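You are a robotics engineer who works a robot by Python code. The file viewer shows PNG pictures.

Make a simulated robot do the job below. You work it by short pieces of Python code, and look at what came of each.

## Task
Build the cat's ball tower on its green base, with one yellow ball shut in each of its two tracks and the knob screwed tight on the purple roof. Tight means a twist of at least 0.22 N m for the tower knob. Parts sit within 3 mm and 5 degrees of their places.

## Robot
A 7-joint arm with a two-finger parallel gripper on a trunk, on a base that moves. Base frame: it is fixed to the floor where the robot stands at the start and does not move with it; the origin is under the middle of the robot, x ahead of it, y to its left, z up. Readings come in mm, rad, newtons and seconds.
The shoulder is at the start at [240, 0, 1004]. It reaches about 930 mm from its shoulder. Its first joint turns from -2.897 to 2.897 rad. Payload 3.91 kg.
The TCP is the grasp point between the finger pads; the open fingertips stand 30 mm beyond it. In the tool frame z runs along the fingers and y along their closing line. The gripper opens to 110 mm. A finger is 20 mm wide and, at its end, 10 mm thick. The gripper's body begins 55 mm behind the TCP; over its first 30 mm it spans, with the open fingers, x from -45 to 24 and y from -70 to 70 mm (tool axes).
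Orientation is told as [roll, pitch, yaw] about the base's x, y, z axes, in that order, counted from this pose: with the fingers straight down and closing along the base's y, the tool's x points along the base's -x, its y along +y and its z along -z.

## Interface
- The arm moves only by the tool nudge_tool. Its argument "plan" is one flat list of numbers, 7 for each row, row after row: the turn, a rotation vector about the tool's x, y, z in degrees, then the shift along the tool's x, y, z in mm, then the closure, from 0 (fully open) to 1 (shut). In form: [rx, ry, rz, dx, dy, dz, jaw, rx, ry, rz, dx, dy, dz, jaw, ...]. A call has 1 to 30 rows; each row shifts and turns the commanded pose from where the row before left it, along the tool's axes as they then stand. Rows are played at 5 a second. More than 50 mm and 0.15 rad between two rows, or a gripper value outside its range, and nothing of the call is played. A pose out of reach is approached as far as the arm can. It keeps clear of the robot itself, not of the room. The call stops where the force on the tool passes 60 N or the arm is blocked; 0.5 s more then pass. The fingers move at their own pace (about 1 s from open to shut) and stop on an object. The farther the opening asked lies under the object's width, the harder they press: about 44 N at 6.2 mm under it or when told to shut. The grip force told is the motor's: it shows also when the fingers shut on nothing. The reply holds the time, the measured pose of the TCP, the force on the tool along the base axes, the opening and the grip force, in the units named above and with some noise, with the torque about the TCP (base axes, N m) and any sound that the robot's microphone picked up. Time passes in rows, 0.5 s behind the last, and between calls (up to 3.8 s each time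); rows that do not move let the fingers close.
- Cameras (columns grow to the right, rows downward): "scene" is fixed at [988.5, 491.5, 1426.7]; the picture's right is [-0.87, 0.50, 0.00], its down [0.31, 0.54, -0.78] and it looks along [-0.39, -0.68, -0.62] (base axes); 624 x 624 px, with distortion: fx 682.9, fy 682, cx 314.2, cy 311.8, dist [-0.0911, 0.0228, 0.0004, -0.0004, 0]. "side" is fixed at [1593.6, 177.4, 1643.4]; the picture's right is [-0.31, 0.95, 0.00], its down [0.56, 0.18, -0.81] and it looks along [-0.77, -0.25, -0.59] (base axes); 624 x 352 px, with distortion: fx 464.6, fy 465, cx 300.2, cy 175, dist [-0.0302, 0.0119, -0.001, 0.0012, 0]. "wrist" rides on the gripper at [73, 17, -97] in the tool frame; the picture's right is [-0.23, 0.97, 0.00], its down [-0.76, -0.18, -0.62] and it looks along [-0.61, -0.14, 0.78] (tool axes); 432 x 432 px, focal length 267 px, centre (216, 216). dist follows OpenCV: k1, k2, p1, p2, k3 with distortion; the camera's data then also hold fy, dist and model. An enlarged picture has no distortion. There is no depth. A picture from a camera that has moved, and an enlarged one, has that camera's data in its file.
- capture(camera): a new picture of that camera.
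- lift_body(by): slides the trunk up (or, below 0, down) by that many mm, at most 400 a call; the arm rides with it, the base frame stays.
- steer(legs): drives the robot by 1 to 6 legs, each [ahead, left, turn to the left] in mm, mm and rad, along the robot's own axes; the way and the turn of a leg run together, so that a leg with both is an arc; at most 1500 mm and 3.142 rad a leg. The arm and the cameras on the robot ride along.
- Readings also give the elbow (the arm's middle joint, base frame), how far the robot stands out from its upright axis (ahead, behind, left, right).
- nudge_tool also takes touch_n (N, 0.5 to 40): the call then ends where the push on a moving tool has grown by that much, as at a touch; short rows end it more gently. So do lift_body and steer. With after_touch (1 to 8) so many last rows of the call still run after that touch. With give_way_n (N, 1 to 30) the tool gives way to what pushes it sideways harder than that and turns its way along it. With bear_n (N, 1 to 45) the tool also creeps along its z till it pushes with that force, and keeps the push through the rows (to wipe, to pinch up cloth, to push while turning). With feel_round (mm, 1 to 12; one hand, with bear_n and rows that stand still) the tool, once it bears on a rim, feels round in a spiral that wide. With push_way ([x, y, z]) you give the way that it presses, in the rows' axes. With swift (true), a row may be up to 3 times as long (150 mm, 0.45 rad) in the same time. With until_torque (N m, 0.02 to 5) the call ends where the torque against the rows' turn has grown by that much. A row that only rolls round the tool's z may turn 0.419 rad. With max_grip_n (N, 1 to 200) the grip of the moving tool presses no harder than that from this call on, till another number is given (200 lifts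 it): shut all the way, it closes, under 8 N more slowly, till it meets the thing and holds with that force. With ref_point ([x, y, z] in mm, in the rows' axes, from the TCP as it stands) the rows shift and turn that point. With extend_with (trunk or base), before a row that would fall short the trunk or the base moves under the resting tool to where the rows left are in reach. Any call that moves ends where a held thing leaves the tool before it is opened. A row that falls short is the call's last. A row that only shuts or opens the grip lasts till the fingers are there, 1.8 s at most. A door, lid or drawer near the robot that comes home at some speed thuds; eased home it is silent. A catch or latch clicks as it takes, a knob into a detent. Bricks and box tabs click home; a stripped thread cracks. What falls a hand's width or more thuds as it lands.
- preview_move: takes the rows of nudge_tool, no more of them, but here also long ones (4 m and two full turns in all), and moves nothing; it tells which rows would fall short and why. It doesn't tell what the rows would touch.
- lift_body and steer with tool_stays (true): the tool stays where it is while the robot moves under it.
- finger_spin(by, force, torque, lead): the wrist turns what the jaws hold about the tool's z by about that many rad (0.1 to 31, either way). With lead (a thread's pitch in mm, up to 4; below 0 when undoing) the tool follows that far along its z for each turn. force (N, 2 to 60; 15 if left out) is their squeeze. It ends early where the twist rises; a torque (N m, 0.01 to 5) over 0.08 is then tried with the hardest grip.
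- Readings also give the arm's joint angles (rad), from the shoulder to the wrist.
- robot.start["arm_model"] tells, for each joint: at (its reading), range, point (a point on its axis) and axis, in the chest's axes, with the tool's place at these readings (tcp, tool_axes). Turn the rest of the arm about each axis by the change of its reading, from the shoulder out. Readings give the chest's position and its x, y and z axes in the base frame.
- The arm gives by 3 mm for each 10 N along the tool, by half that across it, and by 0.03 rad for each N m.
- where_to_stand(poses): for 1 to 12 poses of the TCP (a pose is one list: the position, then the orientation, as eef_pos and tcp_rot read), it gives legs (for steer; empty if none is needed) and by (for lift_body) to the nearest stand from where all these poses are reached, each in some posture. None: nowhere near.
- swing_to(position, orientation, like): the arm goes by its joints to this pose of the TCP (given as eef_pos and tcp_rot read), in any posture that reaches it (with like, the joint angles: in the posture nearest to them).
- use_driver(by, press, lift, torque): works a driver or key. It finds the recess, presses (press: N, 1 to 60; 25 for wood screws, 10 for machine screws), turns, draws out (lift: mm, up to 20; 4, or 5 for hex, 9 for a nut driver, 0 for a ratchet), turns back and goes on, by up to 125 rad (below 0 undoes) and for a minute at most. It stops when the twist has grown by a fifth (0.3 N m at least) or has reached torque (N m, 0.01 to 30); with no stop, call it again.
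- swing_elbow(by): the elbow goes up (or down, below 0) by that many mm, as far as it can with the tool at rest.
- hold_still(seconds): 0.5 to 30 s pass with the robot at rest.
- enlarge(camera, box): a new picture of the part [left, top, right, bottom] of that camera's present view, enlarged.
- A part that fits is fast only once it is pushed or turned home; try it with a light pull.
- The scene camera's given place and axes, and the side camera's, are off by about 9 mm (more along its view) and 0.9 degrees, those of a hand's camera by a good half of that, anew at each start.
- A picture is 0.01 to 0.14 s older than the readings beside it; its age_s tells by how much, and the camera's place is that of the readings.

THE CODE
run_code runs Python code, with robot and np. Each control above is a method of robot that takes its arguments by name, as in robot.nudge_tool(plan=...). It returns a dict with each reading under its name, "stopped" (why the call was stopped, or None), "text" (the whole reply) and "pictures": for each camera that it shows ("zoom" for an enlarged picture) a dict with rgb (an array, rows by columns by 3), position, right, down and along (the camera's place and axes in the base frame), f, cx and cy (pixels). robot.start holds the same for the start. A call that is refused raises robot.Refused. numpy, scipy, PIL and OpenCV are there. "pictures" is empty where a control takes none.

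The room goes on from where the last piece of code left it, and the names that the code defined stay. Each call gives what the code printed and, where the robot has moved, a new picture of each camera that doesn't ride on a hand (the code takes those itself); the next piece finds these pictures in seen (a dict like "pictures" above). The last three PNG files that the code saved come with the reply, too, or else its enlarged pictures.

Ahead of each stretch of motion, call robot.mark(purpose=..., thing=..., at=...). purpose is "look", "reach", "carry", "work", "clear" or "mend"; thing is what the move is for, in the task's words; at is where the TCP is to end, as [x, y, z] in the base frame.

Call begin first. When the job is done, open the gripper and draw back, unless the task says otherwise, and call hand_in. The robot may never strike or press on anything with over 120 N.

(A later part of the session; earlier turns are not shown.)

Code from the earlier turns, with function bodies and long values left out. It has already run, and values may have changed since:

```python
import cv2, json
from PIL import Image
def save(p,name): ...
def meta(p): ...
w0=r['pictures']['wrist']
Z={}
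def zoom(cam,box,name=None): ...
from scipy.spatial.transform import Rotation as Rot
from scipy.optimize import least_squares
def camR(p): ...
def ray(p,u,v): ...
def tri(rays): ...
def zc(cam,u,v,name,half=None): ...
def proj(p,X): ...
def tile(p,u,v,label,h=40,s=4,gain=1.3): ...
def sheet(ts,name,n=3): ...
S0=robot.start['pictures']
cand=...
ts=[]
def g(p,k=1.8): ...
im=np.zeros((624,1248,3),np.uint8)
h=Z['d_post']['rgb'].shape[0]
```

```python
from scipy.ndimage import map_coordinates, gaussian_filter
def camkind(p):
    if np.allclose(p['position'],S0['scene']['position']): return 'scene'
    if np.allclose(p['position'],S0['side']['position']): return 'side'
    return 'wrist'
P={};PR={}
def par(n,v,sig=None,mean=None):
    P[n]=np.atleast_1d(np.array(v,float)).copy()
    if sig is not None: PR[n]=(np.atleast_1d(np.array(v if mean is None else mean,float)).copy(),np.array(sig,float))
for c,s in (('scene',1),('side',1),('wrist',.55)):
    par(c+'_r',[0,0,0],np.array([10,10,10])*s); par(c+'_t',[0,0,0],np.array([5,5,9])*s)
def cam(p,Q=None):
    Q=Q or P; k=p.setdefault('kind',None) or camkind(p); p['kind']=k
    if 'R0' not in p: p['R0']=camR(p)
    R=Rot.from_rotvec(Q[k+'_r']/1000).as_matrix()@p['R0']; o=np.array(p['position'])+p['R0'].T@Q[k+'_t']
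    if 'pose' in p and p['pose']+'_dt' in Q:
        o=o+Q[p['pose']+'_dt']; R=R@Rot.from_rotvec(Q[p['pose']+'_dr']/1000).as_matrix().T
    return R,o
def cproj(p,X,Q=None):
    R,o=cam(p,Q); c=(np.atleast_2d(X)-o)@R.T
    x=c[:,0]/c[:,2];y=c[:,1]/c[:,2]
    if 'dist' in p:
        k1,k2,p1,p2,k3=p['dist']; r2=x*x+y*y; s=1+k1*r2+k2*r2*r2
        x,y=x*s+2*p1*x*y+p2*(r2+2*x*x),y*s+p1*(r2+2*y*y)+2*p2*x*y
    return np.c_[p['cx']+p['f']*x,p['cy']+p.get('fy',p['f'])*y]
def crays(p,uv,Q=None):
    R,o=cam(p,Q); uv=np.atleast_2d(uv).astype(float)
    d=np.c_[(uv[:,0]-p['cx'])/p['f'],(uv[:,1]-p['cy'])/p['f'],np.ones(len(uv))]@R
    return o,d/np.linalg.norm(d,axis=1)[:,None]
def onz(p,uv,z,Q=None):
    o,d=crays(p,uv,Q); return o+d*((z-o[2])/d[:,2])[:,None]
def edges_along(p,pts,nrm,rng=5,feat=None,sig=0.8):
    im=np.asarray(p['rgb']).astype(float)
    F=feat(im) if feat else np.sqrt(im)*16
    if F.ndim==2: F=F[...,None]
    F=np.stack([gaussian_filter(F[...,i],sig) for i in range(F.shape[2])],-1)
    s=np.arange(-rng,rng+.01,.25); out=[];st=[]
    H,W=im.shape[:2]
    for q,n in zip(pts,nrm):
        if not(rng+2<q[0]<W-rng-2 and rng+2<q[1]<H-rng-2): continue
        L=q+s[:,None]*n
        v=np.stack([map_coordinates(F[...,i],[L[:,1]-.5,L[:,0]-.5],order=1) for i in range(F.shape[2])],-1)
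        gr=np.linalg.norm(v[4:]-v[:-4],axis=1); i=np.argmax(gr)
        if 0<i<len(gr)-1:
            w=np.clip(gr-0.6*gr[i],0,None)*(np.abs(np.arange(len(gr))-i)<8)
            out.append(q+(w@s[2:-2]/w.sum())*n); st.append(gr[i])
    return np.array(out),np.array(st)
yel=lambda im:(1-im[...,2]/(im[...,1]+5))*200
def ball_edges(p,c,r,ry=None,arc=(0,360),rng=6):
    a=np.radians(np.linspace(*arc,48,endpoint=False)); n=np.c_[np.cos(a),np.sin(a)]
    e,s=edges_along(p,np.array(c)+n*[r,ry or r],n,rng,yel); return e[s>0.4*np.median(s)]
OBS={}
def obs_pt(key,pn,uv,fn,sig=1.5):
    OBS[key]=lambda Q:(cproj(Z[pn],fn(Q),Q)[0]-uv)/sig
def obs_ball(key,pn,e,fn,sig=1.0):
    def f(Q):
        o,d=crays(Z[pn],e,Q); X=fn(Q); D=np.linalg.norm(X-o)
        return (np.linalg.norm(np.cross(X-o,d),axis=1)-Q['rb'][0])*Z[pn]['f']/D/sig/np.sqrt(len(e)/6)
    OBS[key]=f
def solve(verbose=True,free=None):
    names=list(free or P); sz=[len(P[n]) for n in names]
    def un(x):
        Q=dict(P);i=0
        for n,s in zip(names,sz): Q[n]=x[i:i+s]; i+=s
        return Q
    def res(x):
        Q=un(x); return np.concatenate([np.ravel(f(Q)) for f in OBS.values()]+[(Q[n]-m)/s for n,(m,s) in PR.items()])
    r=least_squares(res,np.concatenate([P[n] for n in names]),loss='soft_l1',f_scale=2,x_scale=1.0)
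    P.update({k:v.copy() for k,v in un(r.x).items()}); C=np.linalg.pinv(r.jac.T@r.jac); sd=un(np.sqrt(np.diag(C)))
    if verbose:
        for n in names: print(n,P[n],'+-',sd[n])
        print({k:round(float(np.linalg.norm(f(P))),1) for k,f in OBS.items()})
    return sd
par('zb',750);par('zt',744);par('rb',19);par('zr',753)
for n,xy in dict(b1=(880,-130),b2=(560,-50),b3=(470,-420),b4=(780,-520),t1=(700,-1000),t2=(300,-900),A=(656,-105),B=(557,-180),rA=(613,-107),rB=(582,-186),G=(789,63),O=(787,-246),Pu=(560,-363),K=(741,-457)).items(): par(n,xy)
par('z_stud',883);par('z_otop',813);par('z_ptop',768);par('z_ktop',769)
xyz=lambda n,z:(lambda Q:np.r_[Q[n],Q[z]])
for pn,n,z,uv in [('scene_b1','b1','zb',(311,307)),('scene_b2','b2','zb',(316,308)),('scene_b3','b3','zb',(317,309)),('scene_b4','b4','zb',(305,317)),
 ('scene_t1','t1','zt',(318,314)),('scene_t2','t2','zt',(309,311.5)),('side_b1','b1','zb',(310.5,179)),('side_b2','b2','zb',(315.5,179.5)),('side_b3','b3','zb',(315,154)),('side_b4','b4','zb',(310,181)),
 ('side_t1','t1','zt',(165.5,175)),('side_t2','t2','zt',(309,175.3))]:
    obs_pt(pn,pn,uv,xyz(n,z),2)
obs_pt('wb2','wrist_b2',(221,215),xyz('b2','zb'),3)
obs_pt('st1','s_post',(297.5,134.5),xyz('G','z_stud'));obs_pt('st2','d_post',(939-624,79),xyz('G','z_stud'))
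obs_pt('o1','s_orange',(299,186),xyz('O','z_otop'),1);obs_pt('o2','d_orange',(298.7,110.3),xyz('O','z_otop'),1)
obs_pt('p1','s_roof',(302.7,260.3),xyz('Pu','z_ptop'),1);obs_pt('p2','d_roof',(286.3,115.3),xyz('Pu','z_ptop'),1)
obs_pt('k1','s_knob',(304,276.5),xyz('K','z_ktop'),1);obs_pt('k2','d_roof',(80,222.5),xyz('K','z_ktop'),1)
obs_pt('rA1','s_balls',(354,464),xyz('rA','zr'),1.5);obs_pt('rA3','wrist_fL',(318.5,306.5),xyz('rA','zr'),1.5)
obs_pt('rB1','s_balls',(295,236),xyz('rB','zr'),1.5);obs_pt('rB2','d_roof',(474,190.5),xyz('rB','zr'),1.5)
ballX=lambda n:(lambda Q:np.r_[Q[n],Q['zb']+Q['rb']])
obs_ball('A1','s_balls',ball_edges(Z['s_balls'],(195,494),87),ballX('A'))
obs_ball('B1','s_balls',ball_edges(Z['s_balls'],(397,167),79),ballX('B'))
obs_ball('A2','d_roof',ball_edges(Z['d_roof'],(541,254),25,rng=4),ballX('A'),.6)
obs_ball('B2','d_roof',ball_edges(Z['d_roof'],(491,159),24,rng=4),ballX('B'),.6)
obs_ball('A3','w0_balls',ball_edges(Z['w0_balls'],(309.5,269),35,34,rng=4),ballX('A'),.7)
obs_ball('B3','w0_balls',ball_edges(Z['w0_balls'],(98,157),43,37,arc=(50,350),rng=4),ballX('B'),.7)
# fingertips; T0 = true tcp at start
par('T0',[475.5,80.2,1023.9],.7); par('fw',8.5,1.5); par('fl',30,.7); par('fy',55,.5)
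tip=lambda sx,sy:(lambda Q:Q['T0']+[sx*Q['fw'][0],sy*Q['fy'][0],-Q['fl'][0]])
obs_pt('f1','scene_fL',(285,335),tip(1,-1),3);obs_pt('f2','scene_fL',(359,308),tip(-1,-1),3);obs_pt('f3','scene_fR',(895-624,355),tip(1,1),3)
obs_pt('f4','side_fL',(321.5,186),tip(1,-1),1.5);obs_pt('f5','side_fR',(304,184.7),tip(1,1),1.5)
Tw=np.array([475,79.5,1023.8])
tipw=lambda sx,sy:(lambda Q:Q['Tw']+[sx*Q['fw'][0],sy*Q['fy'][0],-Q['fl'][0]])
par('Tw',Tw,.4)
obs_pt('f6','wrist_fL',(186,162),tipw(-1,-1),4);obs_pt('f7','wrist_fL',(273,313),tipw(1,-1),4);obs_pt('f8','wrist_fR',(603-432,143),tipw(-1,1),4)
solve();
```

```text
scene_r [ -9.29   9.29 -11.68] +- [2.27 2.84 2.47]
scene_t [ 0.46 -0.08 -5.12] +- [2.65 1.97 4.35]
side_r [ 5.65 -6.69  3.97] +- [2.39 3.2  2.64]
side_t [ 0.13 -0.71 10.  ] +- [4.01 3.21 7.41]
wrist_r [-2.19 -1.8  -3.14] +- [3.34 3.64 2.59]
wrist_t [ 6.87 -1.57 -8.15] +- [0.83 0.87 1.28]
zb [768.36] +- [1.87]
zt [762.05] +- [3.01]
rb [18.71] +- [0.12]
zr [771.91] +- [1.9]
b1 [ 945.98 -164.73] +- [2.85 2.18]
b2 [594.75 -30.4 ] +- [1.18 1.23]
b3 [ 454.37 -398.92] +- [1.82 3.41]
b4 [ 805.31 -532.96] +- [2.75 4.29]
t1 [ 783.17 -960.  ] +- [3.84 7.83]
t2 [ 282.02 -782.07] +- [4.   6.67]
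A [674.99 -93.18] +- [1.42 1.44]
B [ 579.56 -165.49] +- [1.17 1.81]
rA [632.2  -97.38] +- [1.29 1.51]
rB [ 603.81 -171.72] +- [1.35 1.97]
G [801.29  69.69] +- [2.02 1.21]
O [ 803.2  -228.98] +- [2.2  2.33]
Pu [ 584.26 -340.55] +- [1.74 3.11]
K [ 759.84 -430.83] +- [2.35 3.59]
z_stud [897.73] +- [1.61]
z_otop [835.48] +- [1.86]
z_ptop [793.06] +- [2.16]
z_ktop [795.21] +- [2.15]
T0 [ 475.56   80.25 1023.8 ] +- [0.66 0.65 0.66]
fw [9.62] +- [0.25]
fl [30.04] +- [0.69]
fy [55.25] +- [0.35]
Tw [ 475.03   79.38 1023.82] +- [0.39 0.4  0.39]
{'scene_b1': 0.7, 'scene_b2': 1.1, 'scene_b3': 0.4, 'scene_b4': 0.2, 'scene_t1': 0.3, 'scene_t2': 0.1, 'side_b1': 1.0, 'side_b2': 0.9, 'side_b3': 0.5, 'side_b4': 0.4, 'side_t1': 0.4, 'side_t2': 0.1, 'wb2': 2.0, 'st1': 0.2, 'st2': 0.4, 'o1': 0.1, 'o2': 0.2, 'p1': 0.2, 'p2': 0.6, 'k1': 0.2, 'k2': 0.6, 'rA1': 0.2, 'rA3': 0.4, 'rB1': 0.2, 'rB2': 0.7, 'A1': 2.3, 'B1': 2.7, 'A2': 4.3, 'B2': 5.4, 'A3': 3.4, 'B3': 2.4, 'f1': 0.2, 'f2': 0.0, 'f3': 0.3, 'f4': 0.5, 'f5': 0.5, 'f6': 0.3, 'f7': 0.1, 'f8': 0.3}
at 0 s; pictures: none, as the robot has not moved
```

```python
def obs_ball(key,pn,e,fn,sig=1.0):
    def f(Q):
        o,d=crays(Z[pn],e,Q); X=fn(Q); D=np.linalg.norm(X-o)
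        r=(np.linalg.norm(np.cross(X-o,d),axis=1)-Q['rb'][0])*Z[pn]['f']/D
        return np.r_[(r-r.mean())/sig/np.sqrt(len(e)/6),r.mean()/1.0]
    OBS[key]=f
def ball_edges(p,c,r,ry=None,arc=(0,360),rng=6):
    a=np.radians(np.linspace(*arc,60,endpoint=False)); n=np.c_[np.cos(a),np.sin(a)]
    e,s=edges_along(p,np.array(c)+n*[r,ry or r],n,rng); e=e[s>0.6*np.median(s)]
    for _ in range(3):
        el=cv2.fitEllipse(e.astype(np.float32)); t=np.radians(el[2]); q=(e-el[0])@np.array([[np.cos(t),-np.sin(t)],[np.sin(t),np.cos(t)]])
        rr=(np.hypot(q[:,0]/el[1][0]*2,q[:,1]/el[1][1]*2)-1)*r; e=e[np.abs(rr)<max(2*rr.std(),.4)]
    return e
par('zball',787)
ballX=lambda n:(lambda Q:np.r_[Q[n],Q['zball']])
OBS['ballz']=lambda Q:(Q['zball']-Q['zb']-Q['rb']-.3)/.6
obs_ball('A1','s_balls',ball_edges(Z['s_balls'],(195,494),87),ballX('A'))
obs_ball('B1','s_balls',ball_edges(Z['s_balls'],(397,167),79),ballX('B'))
obs_ball('A2','d_roof',ball_edges(Z['d_roof'],(541,254),25,rng=4),ballX('A'),.6)
obs_ball('B2','d_roof',ball_edges(Z['d_roof'],(491,159),24,rng=4),ballX('B'),.6)
obs_ball('A3','w0_balls',ball_edges(Z['w0_balls'],(309.5,269),35,34,rng=4),ballX('A'),.7)
obs_ball('B3','w0_balls',ball_edges(Z['w0_balls'],(98,157),43,37,arc=(50,350),rng=4),ballX('B'),.7)
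solve();
def prof(pn,c,pts):
    # two or more pixels on the same horizontal circle about axis c -> radius, z
    def f(x): 
        X=onz(Z[pn],pts,x[1]); return np.linalg.norm(X[:,:2]-P[c],axis=1)-x[0]
    r=least_squares(f,[30,800]); return r.x,r.fun
for nm,a in {'G rim out top':('s_base','G',[(312,74),(26,335),(599,310)]),'G rim in':('s_base','G',[(312,82),(42,335),(584,310),(315,546)]),
'G drum top':('s_base','G',[(147,260),(471,240),(310,384)]),'G drum bot':('s_base','G',[(152,340),(315,454),(470,345)]),
'G post bot':('s_post','G',[(276,437),(322,468),(363,432)]),'G post top':('s_post','G',[(257,192),(304,224),(348,186)]),
'G stud':('s_post','G',[(275,142),(299,158),(322,139)]),'G studbot':('s_post','G',[(279,180),(302,196),(324,177)]),
'O rim':('s_orange','O',[(345,120),(28,350),(604,275),(270,501)]),'O drum top':('s_orange','O',[(156,250),(300,329),(458,212),(320,137)]),'O drum bot':('s_orange','O',[(175,360),(300,422),(473,310)]),
'O boss top':('s_orange','O',[(247,198),(300,225),(354,188)]),'O boss bot':('s_orange','O',[(253,237),(305,264),(359,227)]),'O hole':('s_orange','O',[(275,188),(299,201),(323,184),(299,171)]),
'P boss top':('s_roof','Pu',[(219,266),(303,311),(387,262)]),'P boss bot':('s_roof','Pu',[(222,315),(305,359),(388,310)]),'P hole':('s_roof','Pu',[(244,262),(303,293),(361,259),(303,227)]),'P rim':('s_roof','Pu',[(23,328),(305,485),(587,305),(310,158)]),
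'K top':('s_knob','K',[(253,283),(304,304),(355,270),(306,249)]),'K body':('s_knob','K',[(241,297),(304,325),(372,280)]),'K body bot':('s_knob','K',[(252,352),(308,378),(378,335)]),'K fl':('s_knob','K',[(222,352),(305,395),(410,328)])}.items():
    print(nm,*prof(*a))
```

```text
scene_r [ -9.09   6.91 -12.77] +- [2.26 2.87 2.45]
scene_t [-1.61 -0.43 -6.06] +- [2.68 1.97 4.35]
side_r [ 4.58 -5.37  3.68] +- [2.37 3.23 2.63]
side_t [1.82 0.12 9.69] +- [4.05 3.19 7.39]
wrist_r [-0.12 -2.56 -3.81] +- [3.34 3.68 2.6 ]
wrist_t [ 6.69 -1.88 -7.8 ] +- [0.85 0.87 1.29]
zb [768.33] +- [1.92]
zt [759.87] +- [3.04]
rb [18.82] +- [0.18]
zr [772.47] +- [1.9]
b1 [ 945.94 -165.2 ] +- [2.84 2.18]
b2 [594.77 -30.33] +- [1.18 1.26]
b3 [ 453.19 -399.19] +- [1.87 3.42]
b4 [ 804.38 -533.66] +- [2.76 4.3 ]
t1 [ 780.45 -964.86] +- [3.86 7.87]
t2 [ 277.42 -786.13] +- [4.08 6.72]
A [675.22 -92.86] +- [1.41 1.45]
B [ 579.24 -165.05] +- [1.16 1.81]
rA [632.41 -96.94] +- [1.28 1.52]
rB [ 603.79 -171.23] +- [1.35 1.97]
G [802.13  70.08] +- [2.02 1.22]
O [ 803.13 -228.92] +- [2.2  2.33]
Pu [ 583.18 -341.26] +- [1.75 3.11]
K [ 759.   -431.55] +- [2.35 3.6 ]
z_stud [898.77] +- [1.6]
z_otop [835.96] +- [1.86]
z_ptop [792.59] +- [2.16]
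z_ktop [795.] +- [2.16]
T0 [ 475.4    80.33 1023.92] +- [0.66 0.66 0.66]
fw [9.58] +- [0.25]
fl [30.02] +- [0.69]
fy [55.18] +- [0.35]
Tw [ 475.07   79.35 1023.79] +- [0.39 0.4  0.39]
zball [787.54] +- [1.78]
{'scene_b1': 0.3, 'scene_b2': 1.0, 'scene_b3': 0.1, 'scene_b4': 0.2, 'scene_t1': 0.3, 'scene_t2': 0.2, 'side_b1': 0.4, 'side_b2': 0.2, 'side_b3': 0.2, 'side_b4': 0.5, 'side_t1': 0.3, 'side_t2': 0.2, 'wb2': 1.7, 'st1': 0.1, 'st2': 0.1, 'o1': 0.1, 'o2': 0.1, 'p1': 0.1, 'p2': 0.1, 'k1': 0.3, 'k2': 0.7, 'rA1': 0.1, 'rA3': 0.1, 'rB1': 0.1, 'rB2': 0.4, 'A1': 1.0, 'B1': 1.7, 'A2': 1.3, 'B2': 0.5, 'A3': 2.3, 'B3': 0.9, 'f1': 0.2, 'f2': 0.1, 'f3': 0.3, 'f4': 0.5, 'f5': 0.4, 'f6': 0.2, 'f7': 0.2, 'f8': 0.4, 'ballz': 0.2}
G rim out top [114.45 784.19] [ 0.05 -0.48  0.43]
G rim in [108.5  785.36] [ 0.23 -0.87  0.43  0.22]
G drum top [ 63.35 815.81] [-0.25  0.28 -0.02]
G drum bot [ 65.79 773.65] [ 0.  0. -0.]
G post bot [ 41.67 757.83] [ 3.42 -6.03  2.61]
G post top [ 40.12 834.78] [ 3.35 -6.25  2.9 ]
G stud [ 29.65 861.86] [ 1.62 -2.98  1.36]
G studbot [ 28.63 852.46] [ 1.59 -2.96  1.38]
O rim [104.48 784.13] [-0.31  0.06  0.71 -0.45]
O drum top [ 53.75 815.76] [-0.21 -0.3   0.72 -0.21]
O drum bot [ 55.55 773.3 ] [-0.22 -0.02  0.24]
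O boss top [ 74.42 769.41] [ 10.16 -14.81   4.65]
O boss bot [ 19.03 815.62] [ 0.18  0.07 -0.25]
O hole [  8.5  836.03] [-0.04  0.01  0.    0.02]
P boss top [ 27.84 791.77] [-0.08 -0.01  0.09]
P boss bot [ 27.81 772.44] [ 0.1   0.01 -0.11]
P hole [ 19.33 792.91] [ 0.09 -0.05  0.01 -0.05]
P rim [ 94.26 772.07] [ 0.   -0.07  0.13 -0.06]
K top [ 13.75 794.98] [ 0.2  -0.21  0.22 -0.21]
K body [ 17.96 791.06] [-0.1  -0.02  0.12]
K body bot [ 17.51 772.87] [ 0.3   0.04 -0.34]
K fl [ 26.03 773.25] [-0.1  -0.02  0.12]
at 0 s; pictures: none, as the robot has not moved
```

```python
def prof(pn,c,pts,z0):
    def f(x): 
        X=onz(Z[pn],pts,x[1]); return np.linalg.norm(X[:,:2]-P[c],axis=1)-x[0]
    r=least_squares(f,[10,z0]); return r.x,r.fun
for nm,a in {'G post bot':('s_post','G',[(276,437),(322,468),(363,432)],816),'G post top':('s_post','G',[(257,192),(304,224),(348,186)],885),
'G stud':('s_post','G',[(275,142),(299,158),(322,139)],897),'G studbot':('s_post','G',[(279,180),(302,196),(324,177)],888),
'O boss top':('s_orange','O',[(247,198),(300,225),(354,188)],834),
'G floor':('s_base','G',[(312,111),(48,310),(580,290),(125,175),(500,170)],773),
'G bottom':('s_base','G',[(315,597),(100,505),(530,500)],760),
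'O bottom':('s_orange','O',[(280,531),(100,478),(530,435)],768),
'K bottom':('s_knob','K',[(224,368),(305,408),(409,345)],768),
}.items():
    print(nm,*prof(*a))
print(onz(Z['s_roof'],[(303,284)],768.3)-np.r_[P['Pu'],0])
zoom('side',[300,100,624,282],'a')
zoom('scene',[255,250,305,300],'b')
```

```text
G post bot [  8.06 816.56] [ 0.07  0.01 -0.07]
G post top [  7.93 884.7 ] [-0.16 -0.01  0.17]
G stud [  4.05 897.39] [-0.1  -0.01  0.11]
G studbot [  3.91 887.31] [-0.12 -0.01  0.13]
O boss top [ 18.9  833.53] [-0.22 -0.08  0.3 ]
G floor [109.78 766.05] [-1.18 -0.15  0.02  3.18 -1.86]
G bottom [108.6  748.43] [-0.52 -1.18  1.7 ]
O bottom [100.52 766.4 ] [ 0.7  0.6 -1.3]
K bottom [ 25.74 768.68] [ 0.43  0.09 -0.52]
[[ -9.03 -19.2  768.3 ]]
at 0 s; pictures: a.png, b.png
```

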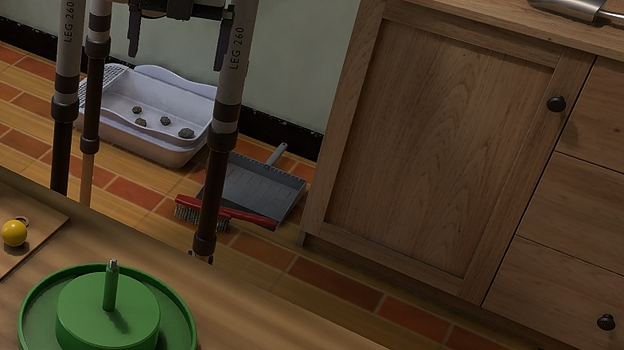

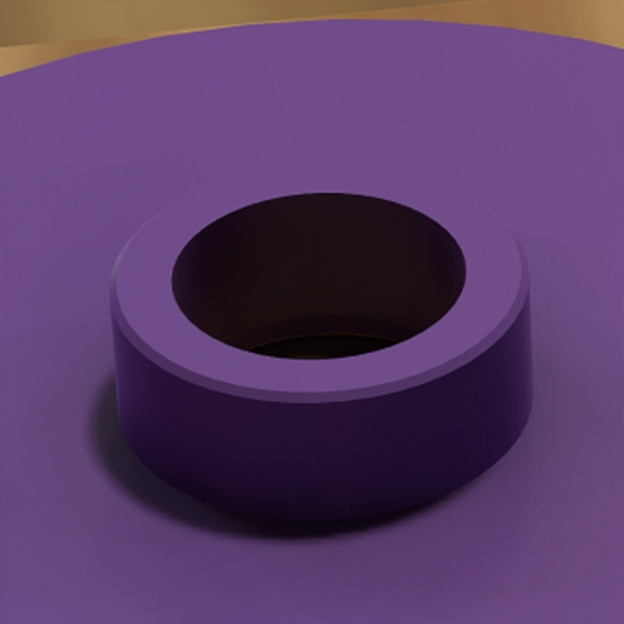

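```python
from scipy.spatial.transform import Slerp
D0=np.diag([-1.,1,-1])
def Rof(rpy): return Rot.from_euler('xyz',rpy).as_matrix()@D0
def rpyof(R): return Rot.from_matrix(R@D0).as_euler('xyz')
ST={'p':np.array([475.4,80.3,1023.9]),'R':Rof([0,0,0]),'jaw':0.0}
LOG=[]
def jw(w): return float(np.clip(1-w/110,0,1))
def path(wps,blend=40):
    W=[np.array(w,float) for w in wps]; pts=[W[0]]
    for i in range(1,len(W)-1):
        a,b,c=W[i-1],W[i],W[i+1]; la,lc=np.linalg.norm(a-b),np.linalg.norm(c-b)
        bl=blend[i-1] if np.ndim(blend) else blend
        p0=b+(a-b)/la*min(bl,la*(.5 if i>1 else .9)); p2=b+(c-b)/lc*min(bl,lc*(.5 if i<len(W)-2 else .9))
        for t in np.linspace(0,1,15): pts.append((1-t)**2*p0+2*t*(1-t)*b+t*t*p2)
    pts.append(W[-1]); pts=np.array(pts); s=np.r_[0,np.cumsum(np.linalg.norm(np.diff(pts,axis=0),axis=1))]
    return pts,s
def plan(wps,rpy=None,w=None,step=40,blend=40,acc=12,turn=(0,1),jawspan=(0,.7),n=None):
    pts,s=path([ST['p']]+list(wps),blend); L=s[-1]
    R1=ST['R'] if rpy is None else Rof(rpy); ang=Rot.from_matrix(ST['R'].T@R1).magnitude()
    v=min(step,np.sqrt(max(L,1e-6)*acc)); ta=v/acc; T=L/v+ta if L>1e-6 else 2*ta
    n=n or int(max(np.ceil(T),np.ceil(ang/0.085/(turn[1]-turn[0])),1))
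    t=np.arange(1,n+1)/n*T; LL=v*(T-ta)
    u=np.where(t<ta,.5*acc*t*t,np.where(t>T-ta,LL-.5*acc*(T-t)**2,v*(t-ta/2)))/LL
    sl=Slerp([0,1],Rot.from_matrix([ST['R'],R1])); j1=ST['jaw'] if w is None else jw(w)
    poses=[]
    for x in u:
        p=np.array([np.interp(x*L,s,pts[:,k]) for k in range(3)]) if L>1e-6 else pts[-1]
        poses.append((p,sl(float(np.clip((x-turn[0])/(turn[1]-turn[0]),0,1))).as_matrix(),j1 if x>=jawspan[0] else ST['jaw']))
    return poses
def rows(poses):
    p,R=ST['p'],ST['R'];out=[]
    for q,S,j in poses:
        out+=list(np.degrees(Rot.from_matrix(R.T@S).as_rotvec()))+list(R.T@(q-p))+[j]; p,R=q,S
    return [float(x) for x in out]
def show(r):
    print({k:v for k,v in r.items() if k not in('pictures','text','chest axes','stands out')})
def play(poses,**kw):
    global last
    r=robot.nudge_tool(plan=rows(poses),**kw); last=r
    ST['p'],ST['R'],ST['jaw']=poses[-1]
    if r['stopped']: ST['p']=np.array(r['eef_pos'],float)
    LOG.append((ST['p'].copy(),r['eef_pos'],r['tcp_rot'])); show(r)
    print('cmd',ST['p'],'err',np.array(r['eef_pos'])-ST['p'],'rot err mrad',1000*Rot.from_matrix(Rof(r['tcp_rot'])@ST['R'].T).as_rotvec())
    return r
def prev(poses):
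    r=robot.preview_move(plan=rows(poses)); print(r['text'])
G=P['G']
seq=[([*P['A'],805],0),([G[0]-87.5,G[1],810],0),([*P['O'],848],0),([*G,1000],0),([*P['B'],805],0),([*P['Pu'],805],0),([*P['K'],805],0),([*G,930],0)]
prev([(np.array(p),Rof([0,0,y]),0.3) for p,y in seq])
print(robot.where_to_stand(poses=[[*map(float,p),0,0,y] for p,y in seq])['text'])
ps=plan([[P['A'][0]-10,P['A'][1]+8,900],[*P['A'],860]],w=70,blend=80)
print(np.array(rows(ps)).reshape(-1,7)); prev(ps)
```

```text
would fall short: row 7, 8 (row 7: joint 7 at its end (1 is at the shoulder); short by 170.0 mm and 0.0 rad; another posture of the arm reaches the last pose; with extend_with the robot looks for a place from which the rows are in reach)
legs: [[75.0, -75.0, 0.0]]
by: 0.0
[[  0.     0.     0.    -3.57  -3.11   2.33   0.36]
 [  0.     0.     0.   -10.72  -9.33   7.     0.36]
 [  0.     0.     0.   -17.86 -15.54  11.66   0.36]
 [  0.     0.     0.   -24.3  -21.14  15.86   0.36]
 [  0.     0.     0.   -25.39 -22.09  16.57   0.36]
 [  0.     0.     0.   -25.39 -22.09  16.57   0.36]
 [  0.     0.     0.   -25.39 -22.09  16.57   0.36]
 [  0.     0.     0.   -24.93 -21.66  17.79   0.36]
 [  0.     0.     0.   -22.02 -19.02  20.95   0.36]
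 [  0.     0.     0.   -13.45 -11.48  19.49   0.36]
 [  0.     0.     0.    -5.49  -4.56  14.09   0.36]
 [  0.     0.     0.    -1.3   -1.04   5.01   0.36]]
every row is in reach
at 0 s; pictures: scene, side
```

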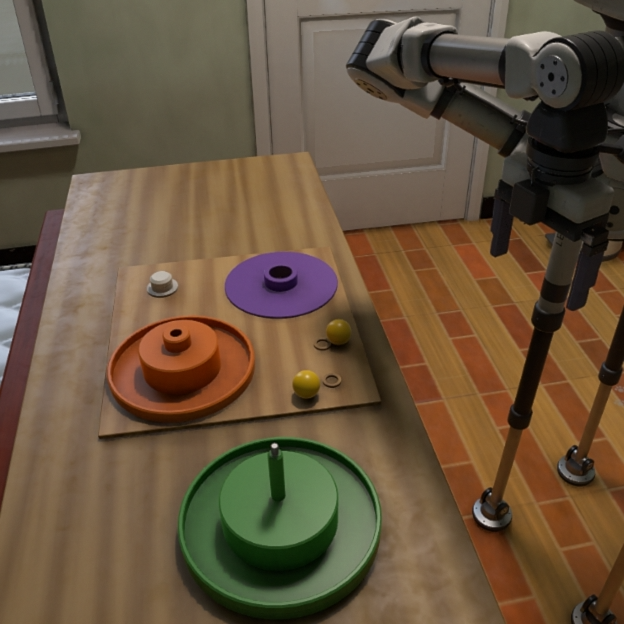

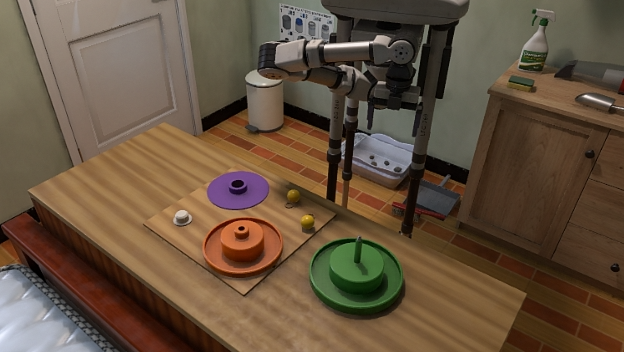

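```python
for yk in (-0.4,-0.7,-1.0):
    y0=-0.3
    seq=[([*P['A'],805],y0),([G[0]-87.5,G[1],810],y0),([*P['O'],848],y0),([*G,1000],y0),([*P['B'],805],y0),([*P['Pu'],805],y0),([*G,930],y0),([*P['K'],805],yk),([*G,930],y0)]
    prev([(np.array(p),Rof([0,0,y]),0.3) for p,y in seq])
```

```text
every row is in reach
every row is in reach
every row is in reach
at 0 s; pictures: scene, side
```

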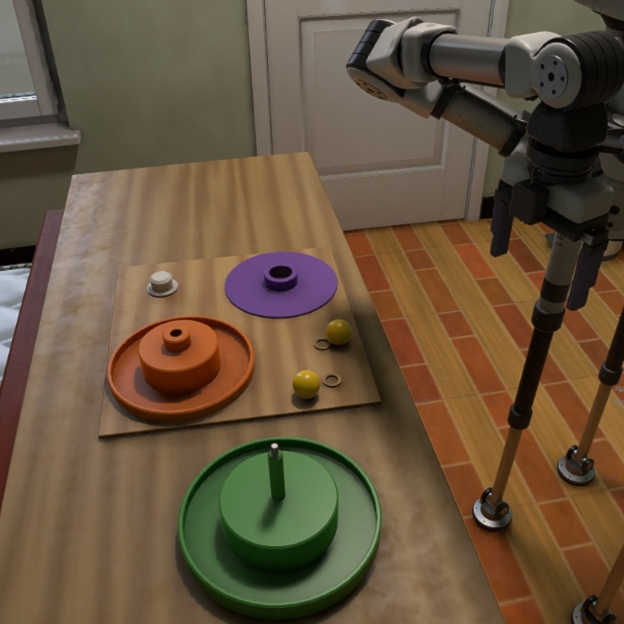

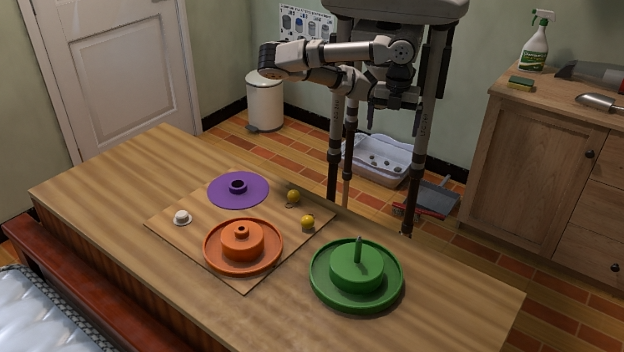

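```python
A=P['A'].copy()
robot.mark(purpose='reach',thing='yellow ball',at=[float(A[0]),float(A[1]),806.])
r=play(plan([[A[0]-5,A[1]+4,900],[*A,850]],rpy=[0,0,-0.15],w=70,blend=80))
def look(X,name,half=70,cams=('scene','side','wrist')):
    out=[]
    for c in cams:
        p=robot.capture(camera=c)['pictures'][c]; Z[name+'_'+c+'_full']=p
        H,W=p['rgb'].shape[:2]; uv=cproj(p,X)[0]; R,o=cam(p); d=((np.array(X)-o)@R.T)[2]
        hh=min(max(half*p['f']/d,H/12),H/2); hw=hh*W/H
        l=min(max(uv[0]-hw,0),W-2*hw); t=min(max(uv[1]-hh,0),H-2*hh)
        q=robot.enlarge(camera=c,box=[float(x) for x in(l,t,l+2*hw,t+2*hh)])['pictures']['zoom']; Z[name+'_'+c]=q; out.append(q)
        if c=='wrist': p['pose']=q['pose']=name; print(meta(p))
        save(q,c+'.png')
    return out
look([*A,810],'hA');
```

```text
{'stopped': None, 'time': 2.9, 'eef_pos': [673.5, -93.8, 850.4], 'tcp_rot': [0.003, -0.003, -0.151], 'force': [-0.9, 0.5, -0.4], 'torque': [0.02, 0.02, -0.02], 'gripper_width': 69.9, 'grip_force': 0.0, 'joint angles': [1.22, 1.653, -1.484, 2.007, -1.463, 1.611, -2.197], 'elbow': [396.0, -326.8, 1037.5], "joints allow a turn about the tool's z of": [5.236, -0.698], 'trunk travel left (down, up)': [-519.0, 163.0], 'robot x, y, heading': [-1.3, 2.1, -0.002], 'chest position': [140.2, 0.6, 1004.1]}
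cmd [675.22 -92.86 850.  ] err [-1.72 -0.94  0.4 ] rot err mrad [ 2.52 -3.42 -1.  ]
{'position': array([605.7, -66.6, 949.1]), 'right': array([0.37, 0.93, 0.  ]), 'down': array([ 0.72, -0.29,  0.63]), 'along': array([ 0.58, -0.23, -0.78]), 'f': 267.3, 'cx': 216.0, 'cy': 216.0, 'age_s': 0.055, 'kind': 'wrist', 'R0': array([[ 0.37,  0.93,  0.  ],
       [ 0.72, -0.29,  0.63],
       [ 0.58, -0.23, -0.78]]), 'pose': 'hA'}
at 3 s; pictures: scene, side, scene.png, side.png, wrist.png
```

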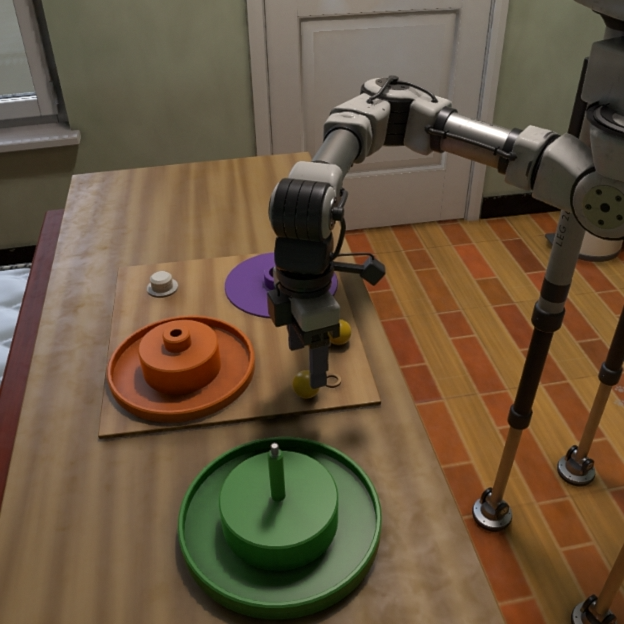

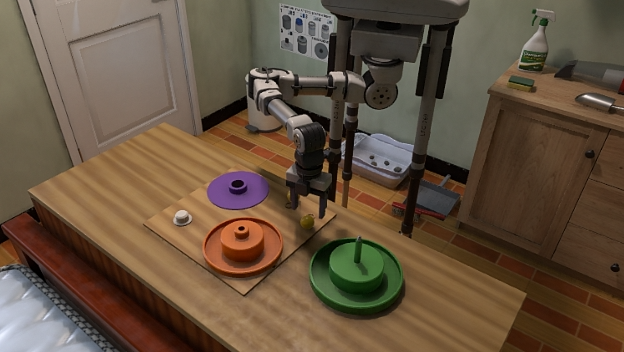

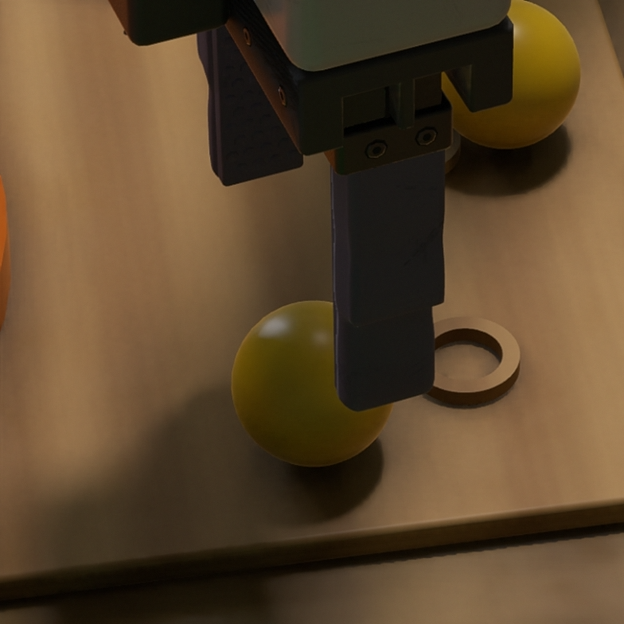

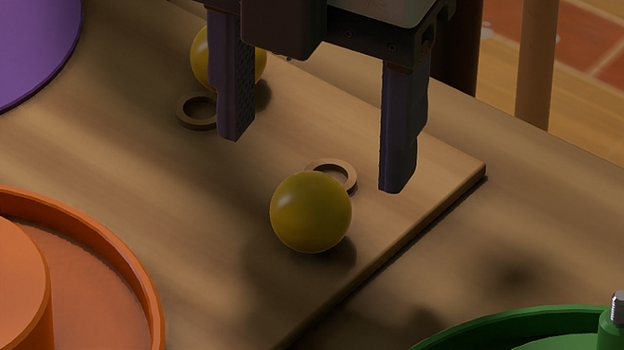

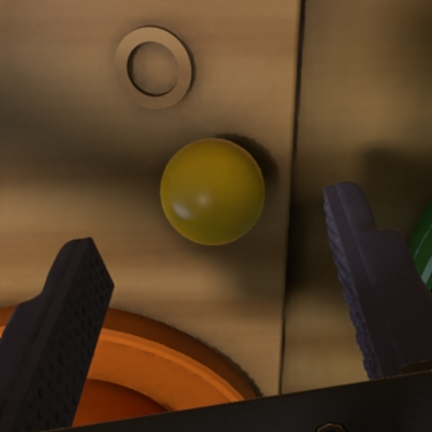

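```python
print(last['text'])
Rct=camR(w0)@Rof([0,0,0])  # camera rows in tool axes (approx.)
print(np.round(Rct,4).tolist())
p=Z['hA_wrist_full']; Rt=camR(p).T@Rct; print(rpyof(Rt)*1000, p['position']-Rt@[73,17,-97])
for k,q in last['pictures'].items(): print(k,q['position'])
q=robot.capture(camera='wrist')['pictures']['wrist']; print(q['position'],q['age_s'])
def tips(T,R,w,Q=None):
    Q=Q or P
    return np.array([T+R@[sx*Q['fw'][0],sy*(w/2+Q['fy'][0]-55),Q['fl'][0]] for sy in(-1,1) for sx in(-1,1)])
for c in('scene','side','wrist'):
    print(c,cproj(Z['hA_'+c],tips(np.array(last['eef_pos']),Rof(last['tcp_rot']),70)).tolist(),cproj(Z['hA_'+c],[np.r_[A,P['zball']],np.r_[P['rA'],P['zr']]]))
sheet([tile(Z['hA_scene'],224,186,'s1',gain=2),tile(Z['hA_scene'],302,167,'s2',gain=2),tile(Z['hA_side'],240,135,'d1',gain=2),tile(Z['hA_side'],385,185,'d2',gain=2),tile(Z['hA_wrist'],100,260,'w1',gain=2),tile(Z['hA_wrist'],330,200,'w2',gain=2)],'a.png')
save(q,'b.png')
```

```text
time: 2.9
eef_pos: [673.5, -93.8, 850.4]
tcp_rot: [0.003, -0.003, -0.151]
force: [-0.9, 0.5, -0.4]
torque: [0.02, 0.02, -0.02]
gripper_width: 69.9
grip_force: 0.0
joint angles: [1.22, 1.653, -1.484, 2.007, -1.463, 1.611, -2.197]
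elbow: [396.0, -326.8, 1037.5]
joints allow a turn about the tool's z of: [5.236, -0.698]
trunk travel left (down, up): [-519.0, 163.0]
robot x, y, heading: [-1.3, 2.1, -0.002]
stands out: [725.0, 340.0, 340.0, 393.0]
chest position: [140.2, 0.6, 1004.1]
chest axes: [[1.0, 0.0, 0.0], [0.0, 1.0, 0.0], [0.0, 0.0, 1.0]]
[[-0.2267, 0.974, 0.0004], [-0.7616, -0.177, -0.6234], [-0.6071, -0.1416, 0.7819]]
[   1.24   -3.72 -150.91] [675.69 -94.32 852.35]
[605.7 -66.6 949.1] 0.055
scene [[221.53347408080108, 187.7299578562661], [299.5255483809697, 167.12249538643653], [331.6249585330607, 385.0097945787252], [413.5580116796558, 361.97165090096246]] [[313.82 383.62]
 [464.61 354.4 ]]
side [[232.18389955861966, 144.25687484347657], [251.3282706355298, 120.11601108357092], [373.06288326639185, 190.80823999904996], [391.0235075207737, 165.65409377072663]] [[310.89 212.09]
 [329.05 176.52]]
wrist [[114.29693111259694, 275.3971566997538], [90.79288831999119, 225.71072291269064], [328.8816658680156, 232.8409684670768], [321.22321774615693, 176.2613618825987]] [[217.43 184.91]
 [156.99  59.42]]
at 3 s; pictures: a.png, b.png
```

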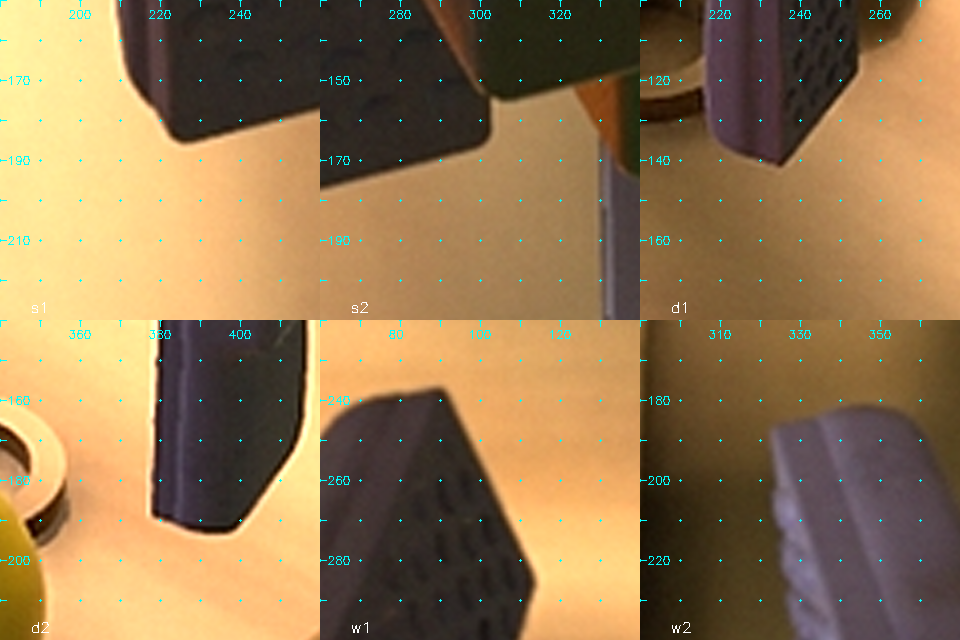

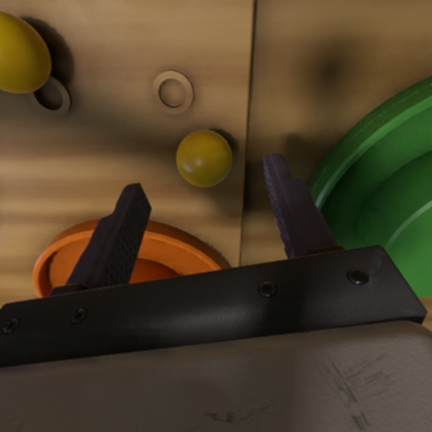

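```python
AM=robot.start['arm_model']
def fk(r):
    q=np.array(r['joint angles'])-AM['at']; X=np.array(AM['tcp'],float); R=np.array(AM['tool_axes']).T
    for i in range(6,-1,-1):
        a=np.array(AM['axis'][i]); M=Rot.from_rotvec(a/np.linalg.norm(a)*q[i]).as_matrix(); X=M@(X-AM['point'][i])+AM['point'][i]; R=M@R
    return X+r['chest position'],rpyof(R)
print(fk(robot.start),fk(last))
POSE={}
par('c0',[0,0,0],.4)
def addpose(n,p,r):
    Rt=camR(p).T@Rct; T=p['position']-Rt@[73,17,-97]
    POSE[n]=dict(T=T,R=Rt,read=np.array(r['eef_pos']),w=r['gripper_width'],cmd=ST['p'].copy(),fk=fk(r)[0])
    par(n+'_dt',[0,0,0],.8); par(n+'_dr',[0,0,0],1.5)
    OBS[n+'_read']=lambda Q:(tool(n,Q)[0]-POSE[n]['read'])/1.2
    print(n,'implied',T,rpyof(Rt)*1000,'read',r['eef_pos'],'fk',POSE[n]['fk'],'cmd',ST['p'])
def tool(n,Q=None):
    Q=Q or P; d=POSE[n]; dR=Rot.from_rotvec(Q[n+'_dr']/1000).as_matrix(); R=dR@d['R']
    return d['T']+d['R']@[73,17,-97]+Q[n+'_dt']-R@([73,17,-97]+Q['c0']),R
def tipf(n,i): return lambda Q:tips(*tool(n,Q),POSE[n]['w'],Q)[i]
# tip index: 0 (tool -x,-y) 1 (+x,-y) 2 (-x,+y) 3 (+x,+y)
for k in ('w0_balls','w0_base','wrist_b2','wrist_fL','wrist_fR'): Z[k]['pose']='st'
addpose('st',w0,robot.start); POSE['st']['w']=110; addpose('hA',Z['hA_wrist_full'],last)
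for k in('T0','Tw'): P.pop(k);PR.pop(k)
obs_pt('f1','scene_fL',(285,335),tipf('st',0),3);obs_pt('f2','scene_fL',(359,308),tipf('st',1),3);obs_pt('f3','scene_fR',(895-624,355),tipf('st',2),3)
obs_pt('f4','side_fL',(321.5,186),tipf('st',0),1.5);obs_pt('f5','side_fR',(304,184.7),tipf('st',2),1.5)
obs_pt('f6','wrist_fL',(186,162),tipf('st',1),4);obs_pt('f7','wrist_fL',(273,313),tipf('st',0),4);obs_pt('f8','wrist_fR',(603-432,143),tipf('st',3),4)
obs_pt('g1','hA_scene',(224,186),tipf('hA',0));obs_pt('g2','hA_scene',(302,166.5),tipf('hA',1))
obs_pt('g3','hA_side',(235,141.5),tipf('hA',0),1);obs_pt('g4','hA_side',(254.5,118),tipf('hA',1),1);obs_pt('g5','hA_side',(377.7,189),tipf('hA',2),1)
obs_pt('g6','hA_wrist',(114.3,286),tipf('hA',0));obs_pt('g7','hA_wrist',(90.5,236.5),tipf('hA',1));obs_pt('g8','hA_wrist',(322.7,186.5),tipf('hA',3))
obs_ball('A4','hA_wrist',ball_edges(Z['hA_wrist'],(213,191.5),53,rng=4),ballX('A'),.7)
obs_pt('rA4','hA_wrist',(153,67),xyz('rA','zr'),1)
solve();
print(tool('hA')[0],tool('st')[0])
```

```text
(array([ 475.05,   80.37, 1023.99]), array([-0.,  0., -0.])) (array([674.62, -92.52, 851.27]), array([ 0.  , -0.  , -0.15]))
st implied [ 474.9   79.3 1023.7] [0. 0. 0.] read [476.1, 80.5, 1023.8] fk [ 475.05   80.37 1023.99] cmd [675.22 -92.86 850.  ]
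hA implied [675.69 -94.32 852.35] [   1.24   -3.72 -150.91] read [673.5, -93.8, 850.4] fk [674.62 -92.52 851.27] cmd [675.22 -92.86 850.  ]
scene_r [ -9.76   6.8  -13.08] +- [1.98 2.7  2.04]
scene_t [-3.56 -0.31 -9.38] +- [2.5  1.82 2.63]
side_r [ 4.21 -4.4   3.02] +- [2.27 2.95 2.06]
side_t [0.77 0.92 3.68] +- [3.73 3.   3.9 ]
wrist_r [ 0.13  0.88 -3.49] +- [2.86 2.64 2.37]
wrist_t [ 7.3 -2.2 -8.3] +- [0.6  0.74 1.02]
zb [767.38] +- [1.17]
zt [759.05] +- [2.46]
rb [18.93] +- [0.14]
zr [771.47] +- [1.16]
b1 [ 948.4  -167.56] +- [1.38 1.35]
b2 [595.5  -31.96] +- [0.88 0.85]
b3 [ 452.91 -402.99] +- [1.6  1.96]
b4 [ 805.94 -538.22] +- [1.67 2.34]
t1 [ 781.72 -972.1 ] +- [2.86 5.07]
t2 [ 275.93 -792.28] +- [3.75 4.58]
A [676.36 -94.91] +- [0.77 0.73]
B [ 579.79 -167.46] +- [0.78 0.88]
rA [633.07 -98.86] +- [0.78 0.79]
rB [ 604.45 -173.72] +- [0.93 1.09]
G [804.01  69.06] +- [1.22 1.04]
O [ 804.91 -231.47] +- [1.17 1.37]
Pu [ 583.69 -344.62] +- [1.37 1.87]
K [ 760.46 -435.28] +- [1.41 2.04]
z_stud [898.46] +- [1.35]
z_otop [835.5] +- [1.38]
z_ptop [791.83] +- [1.6]
z_ktop [794.38] +- [1.56]
fw [9.63] +- [0.15]
fl [30.03] +- [0.68]
fy [55.54] +- [0.21]
zball [786.66] +- [1.05]
c0 [-0.05  0.01 -0.12] +- [0.38 0.37 0.38]
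st_dt [0.42 0.05 0.16] +- [0.66 0.63 0.61]
st_dr [-0.41 -0.31 -0.2 ] +- [1.4  1.42 1.4 ]
hA_dt [-0.75  0.45 -0.67] +- [0.7  0.63 0.67]
hA_dr [0.33 0.33 0.24] +- [1.47 1.48 1.47]
{'scene_b1': 0.2, 'scene_b2': 1.0, 'scene_b3': 0.1, 'scene_b4': 0.2, 'scene_t1': 0.3, 'scene_t2': 0.2, 'side_b1': 0.3, 'side_b2': 0.3, 'side_b3': 0.2, 'side_b4': 0.5, 'side_t1': 0.3, 'side_t2': 0.3, 'wb2': 1.9, 'st1': 0.1, 'st2': 0.2, 'o1': 0.1, 'o2': 0.2, 'p1': 0.1, 'p2': 0.2, 'k1': 0.2, 'k2': 0.7, 'rA1': 0.8, 'rA3': 0.4, 'rB1': 0.1, 'rB2': 0.4, 'A1': 1.1, 'B1': 1.7, 'A2': 1.3, 'B2': 0.5, 'A3': 2.3, 'B3': 0.8, 'f1': 0.3, 'f2': 0.2, 'f3': 0.1, 'f4': 0.3, 'f5': 0.4, 'f6': 0.6, 'f7': 0.5, 'f8': 0.5, 'ballz': 0.1, 'st_read': 1.2, 'hA_read': 1.5, 'g1': 0.3, 'g2': 0.5, 'g3': 1.0, 'g4': 0.3, 'g5': 0.4, 'g6': 0.4, 'g7': 0.3, 'g8': 0.4, 'A4': 0.8, 'rA4': 1.0}
[674.87 -93.82 851.53] [ 475.3    79.28 1023.77]
at 3 s; pictures: none, as the robot has not moved
```

```python
T,_=tool('hA'); tgt=ST['p']+np.r_[P['A'],805]-T
ps=plan([tgt],step=25,acc=10); ps.append((ps[-1][0],ps[-1][1],1.0))
r=play(ps,max_grip_n=18); print(fk(r))
look([*P['A'],800],'gA');
```

```text
{'stopped': None, 'time': 6.2, 'eef_pos': [676.0, -94.2, 803.9], 'tcp_rot': [0.003, -0.003, -0.149], 'force': [0.4, 0.4, 0.5], 'torque': [-0.01, -0.02, 0.01], 'gripper_width': 36.7, 'grip_force': 11.9, 'joint angles': [1.22, 1.599, -1.576, 2.011, -1.552, 1.55, -2.199], 'elbow': [395.0, -326.7, 1016.2], "joints allow a turn about the tool's z of": [5.236, -0.698], 'trunk travel left (down, up)': [-519.0, 163.0], 'robot x, y, heading': [-1.3, 2.1, -0.002], 'chest position': [140.2, 0.6, 1004.1]}
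cmd [676.71 -93.94 803.47] err [-0.71 -0.26  0.43] rot err mrad [ 2.52 -3.41  1.  ]
(array([676.46, -94.22, 803.82]), array([ 0.  , -0.01, -0.15]))
{'position': array([606.8, -67.3, 901.1]), 'right': array([0.37, 0.93, 0.  ]), 'down': array([ 0.72, -0.29,  0.63]), 'along': array([ 0.58, -0.23, -0.78]), 'f': 267.3, 'cx': 216.0, 'cy': 216.0, 'age_s': 0.031, 'kind': 'wrist', 'R0': array([[ 0.37,  0.93,  0.  ],
       [ 0.72, -0.29,  0.63],
       [ 0.58, -0.23, -0.78]]), 'pose': 'gA'}
at 6 s; pictures: scene, side, scene.png, side.png, wrist.png
```

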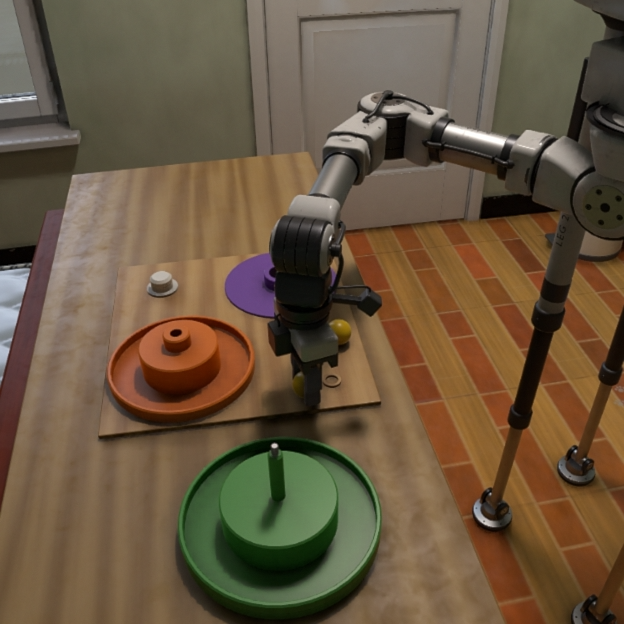

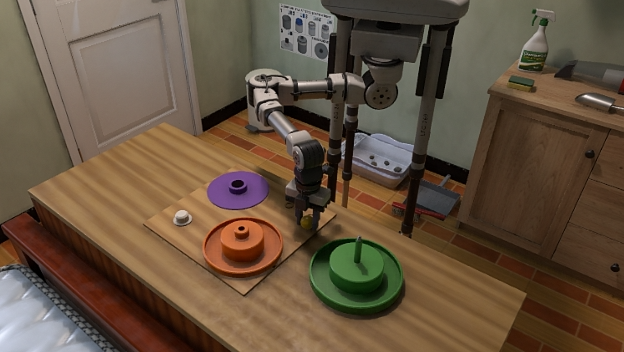

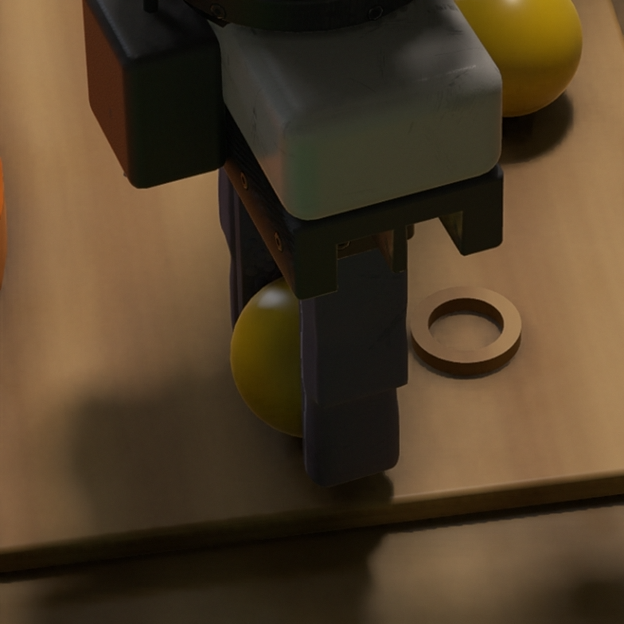

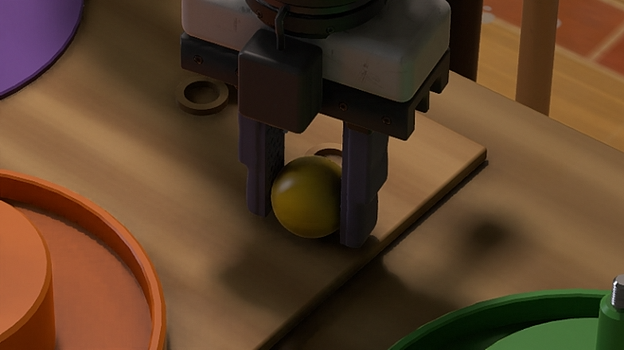

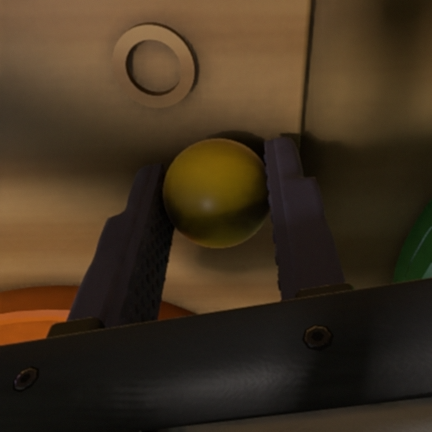

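```python
addpose('gA',Z['gA_wrist_full'],last); obs_pt('rA5','gA_wrist',(153.3,65.3),xyz('rA','zr'),1)
G=P['G']; yaw=-0.15; D=G-87.5*np.array([np.cos(yaw),np.sin(yaw)])+[0.3,0.8]
robot.mark(purpose='carry',thing='yellow ball',at=[float(D[0]),float(D[1]),808.])
p0=ST['p']
r=play(plan([[p0[0],p0[1],865],[*D,865],[*D,813]],blend=35,step=35,acc=10))
look([*D,800],'pA',half=90);
```

```text
gA implied [676.73 -95.05 804.32] [   1.21   -3.3  -151.41] read [676.0, -94.2, 803.9] fk [676.46 -94.22 803.82] cmd [676.71 -93.94 803.47]
{'stopped': None, 'time': 9.1, 'eef_pos': [717.5, 81.8, 814.6], 'tcp_rot': [0.0, -0.002, -0.15], 'force': [0.2, 0.5, 0.1], 'torque': [0.0, -0.01, 0.03], 'gripper_width': 36.6, 'grip_force': 16.4, 'joint angles': [0.766, 1.646, -1.588, 1.871, -1.506, 1.532, -1.888], 'elbow': [523.2, -221.3, 1033.0], "joints allow a turn about the tool's z of": [5.061, -1.047], 'trunk travel left (down, up)': [-519.0, 163.0], 'robot x, y, heading': [-1.3, 2.1, -0.002], 'chest position': [140.2, 0.6, 1004.1]}
cmd [717.79  82.94 813.  ] err [-0.29 -1.14  1.6 ] rot err mrad [-0.3  -1.98  0.  ]
{'position': array([648.7, 107.9, 911. ]), 'right': array([0.37, 0.93, 0.  ]), 'down': array([ 0.73, -0.29,  0.62]), 'along': array([ 0.58, -0.23, -0.78]), 'f': 267.3, 'cx': 216.0, 'cy': 216.0, 'age_s': 0.028, 'kind': 'wrist', 'R0': array([[ 0.37,  0.93,  0.  ],
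       [ 0.73, -0.29,  0.62],
       [ 0.58, -0.23, -0.78]]), 'pose': 'pA'}
at 9 s; pictures: scene, side, scene.png, side.png, wrist.png
```

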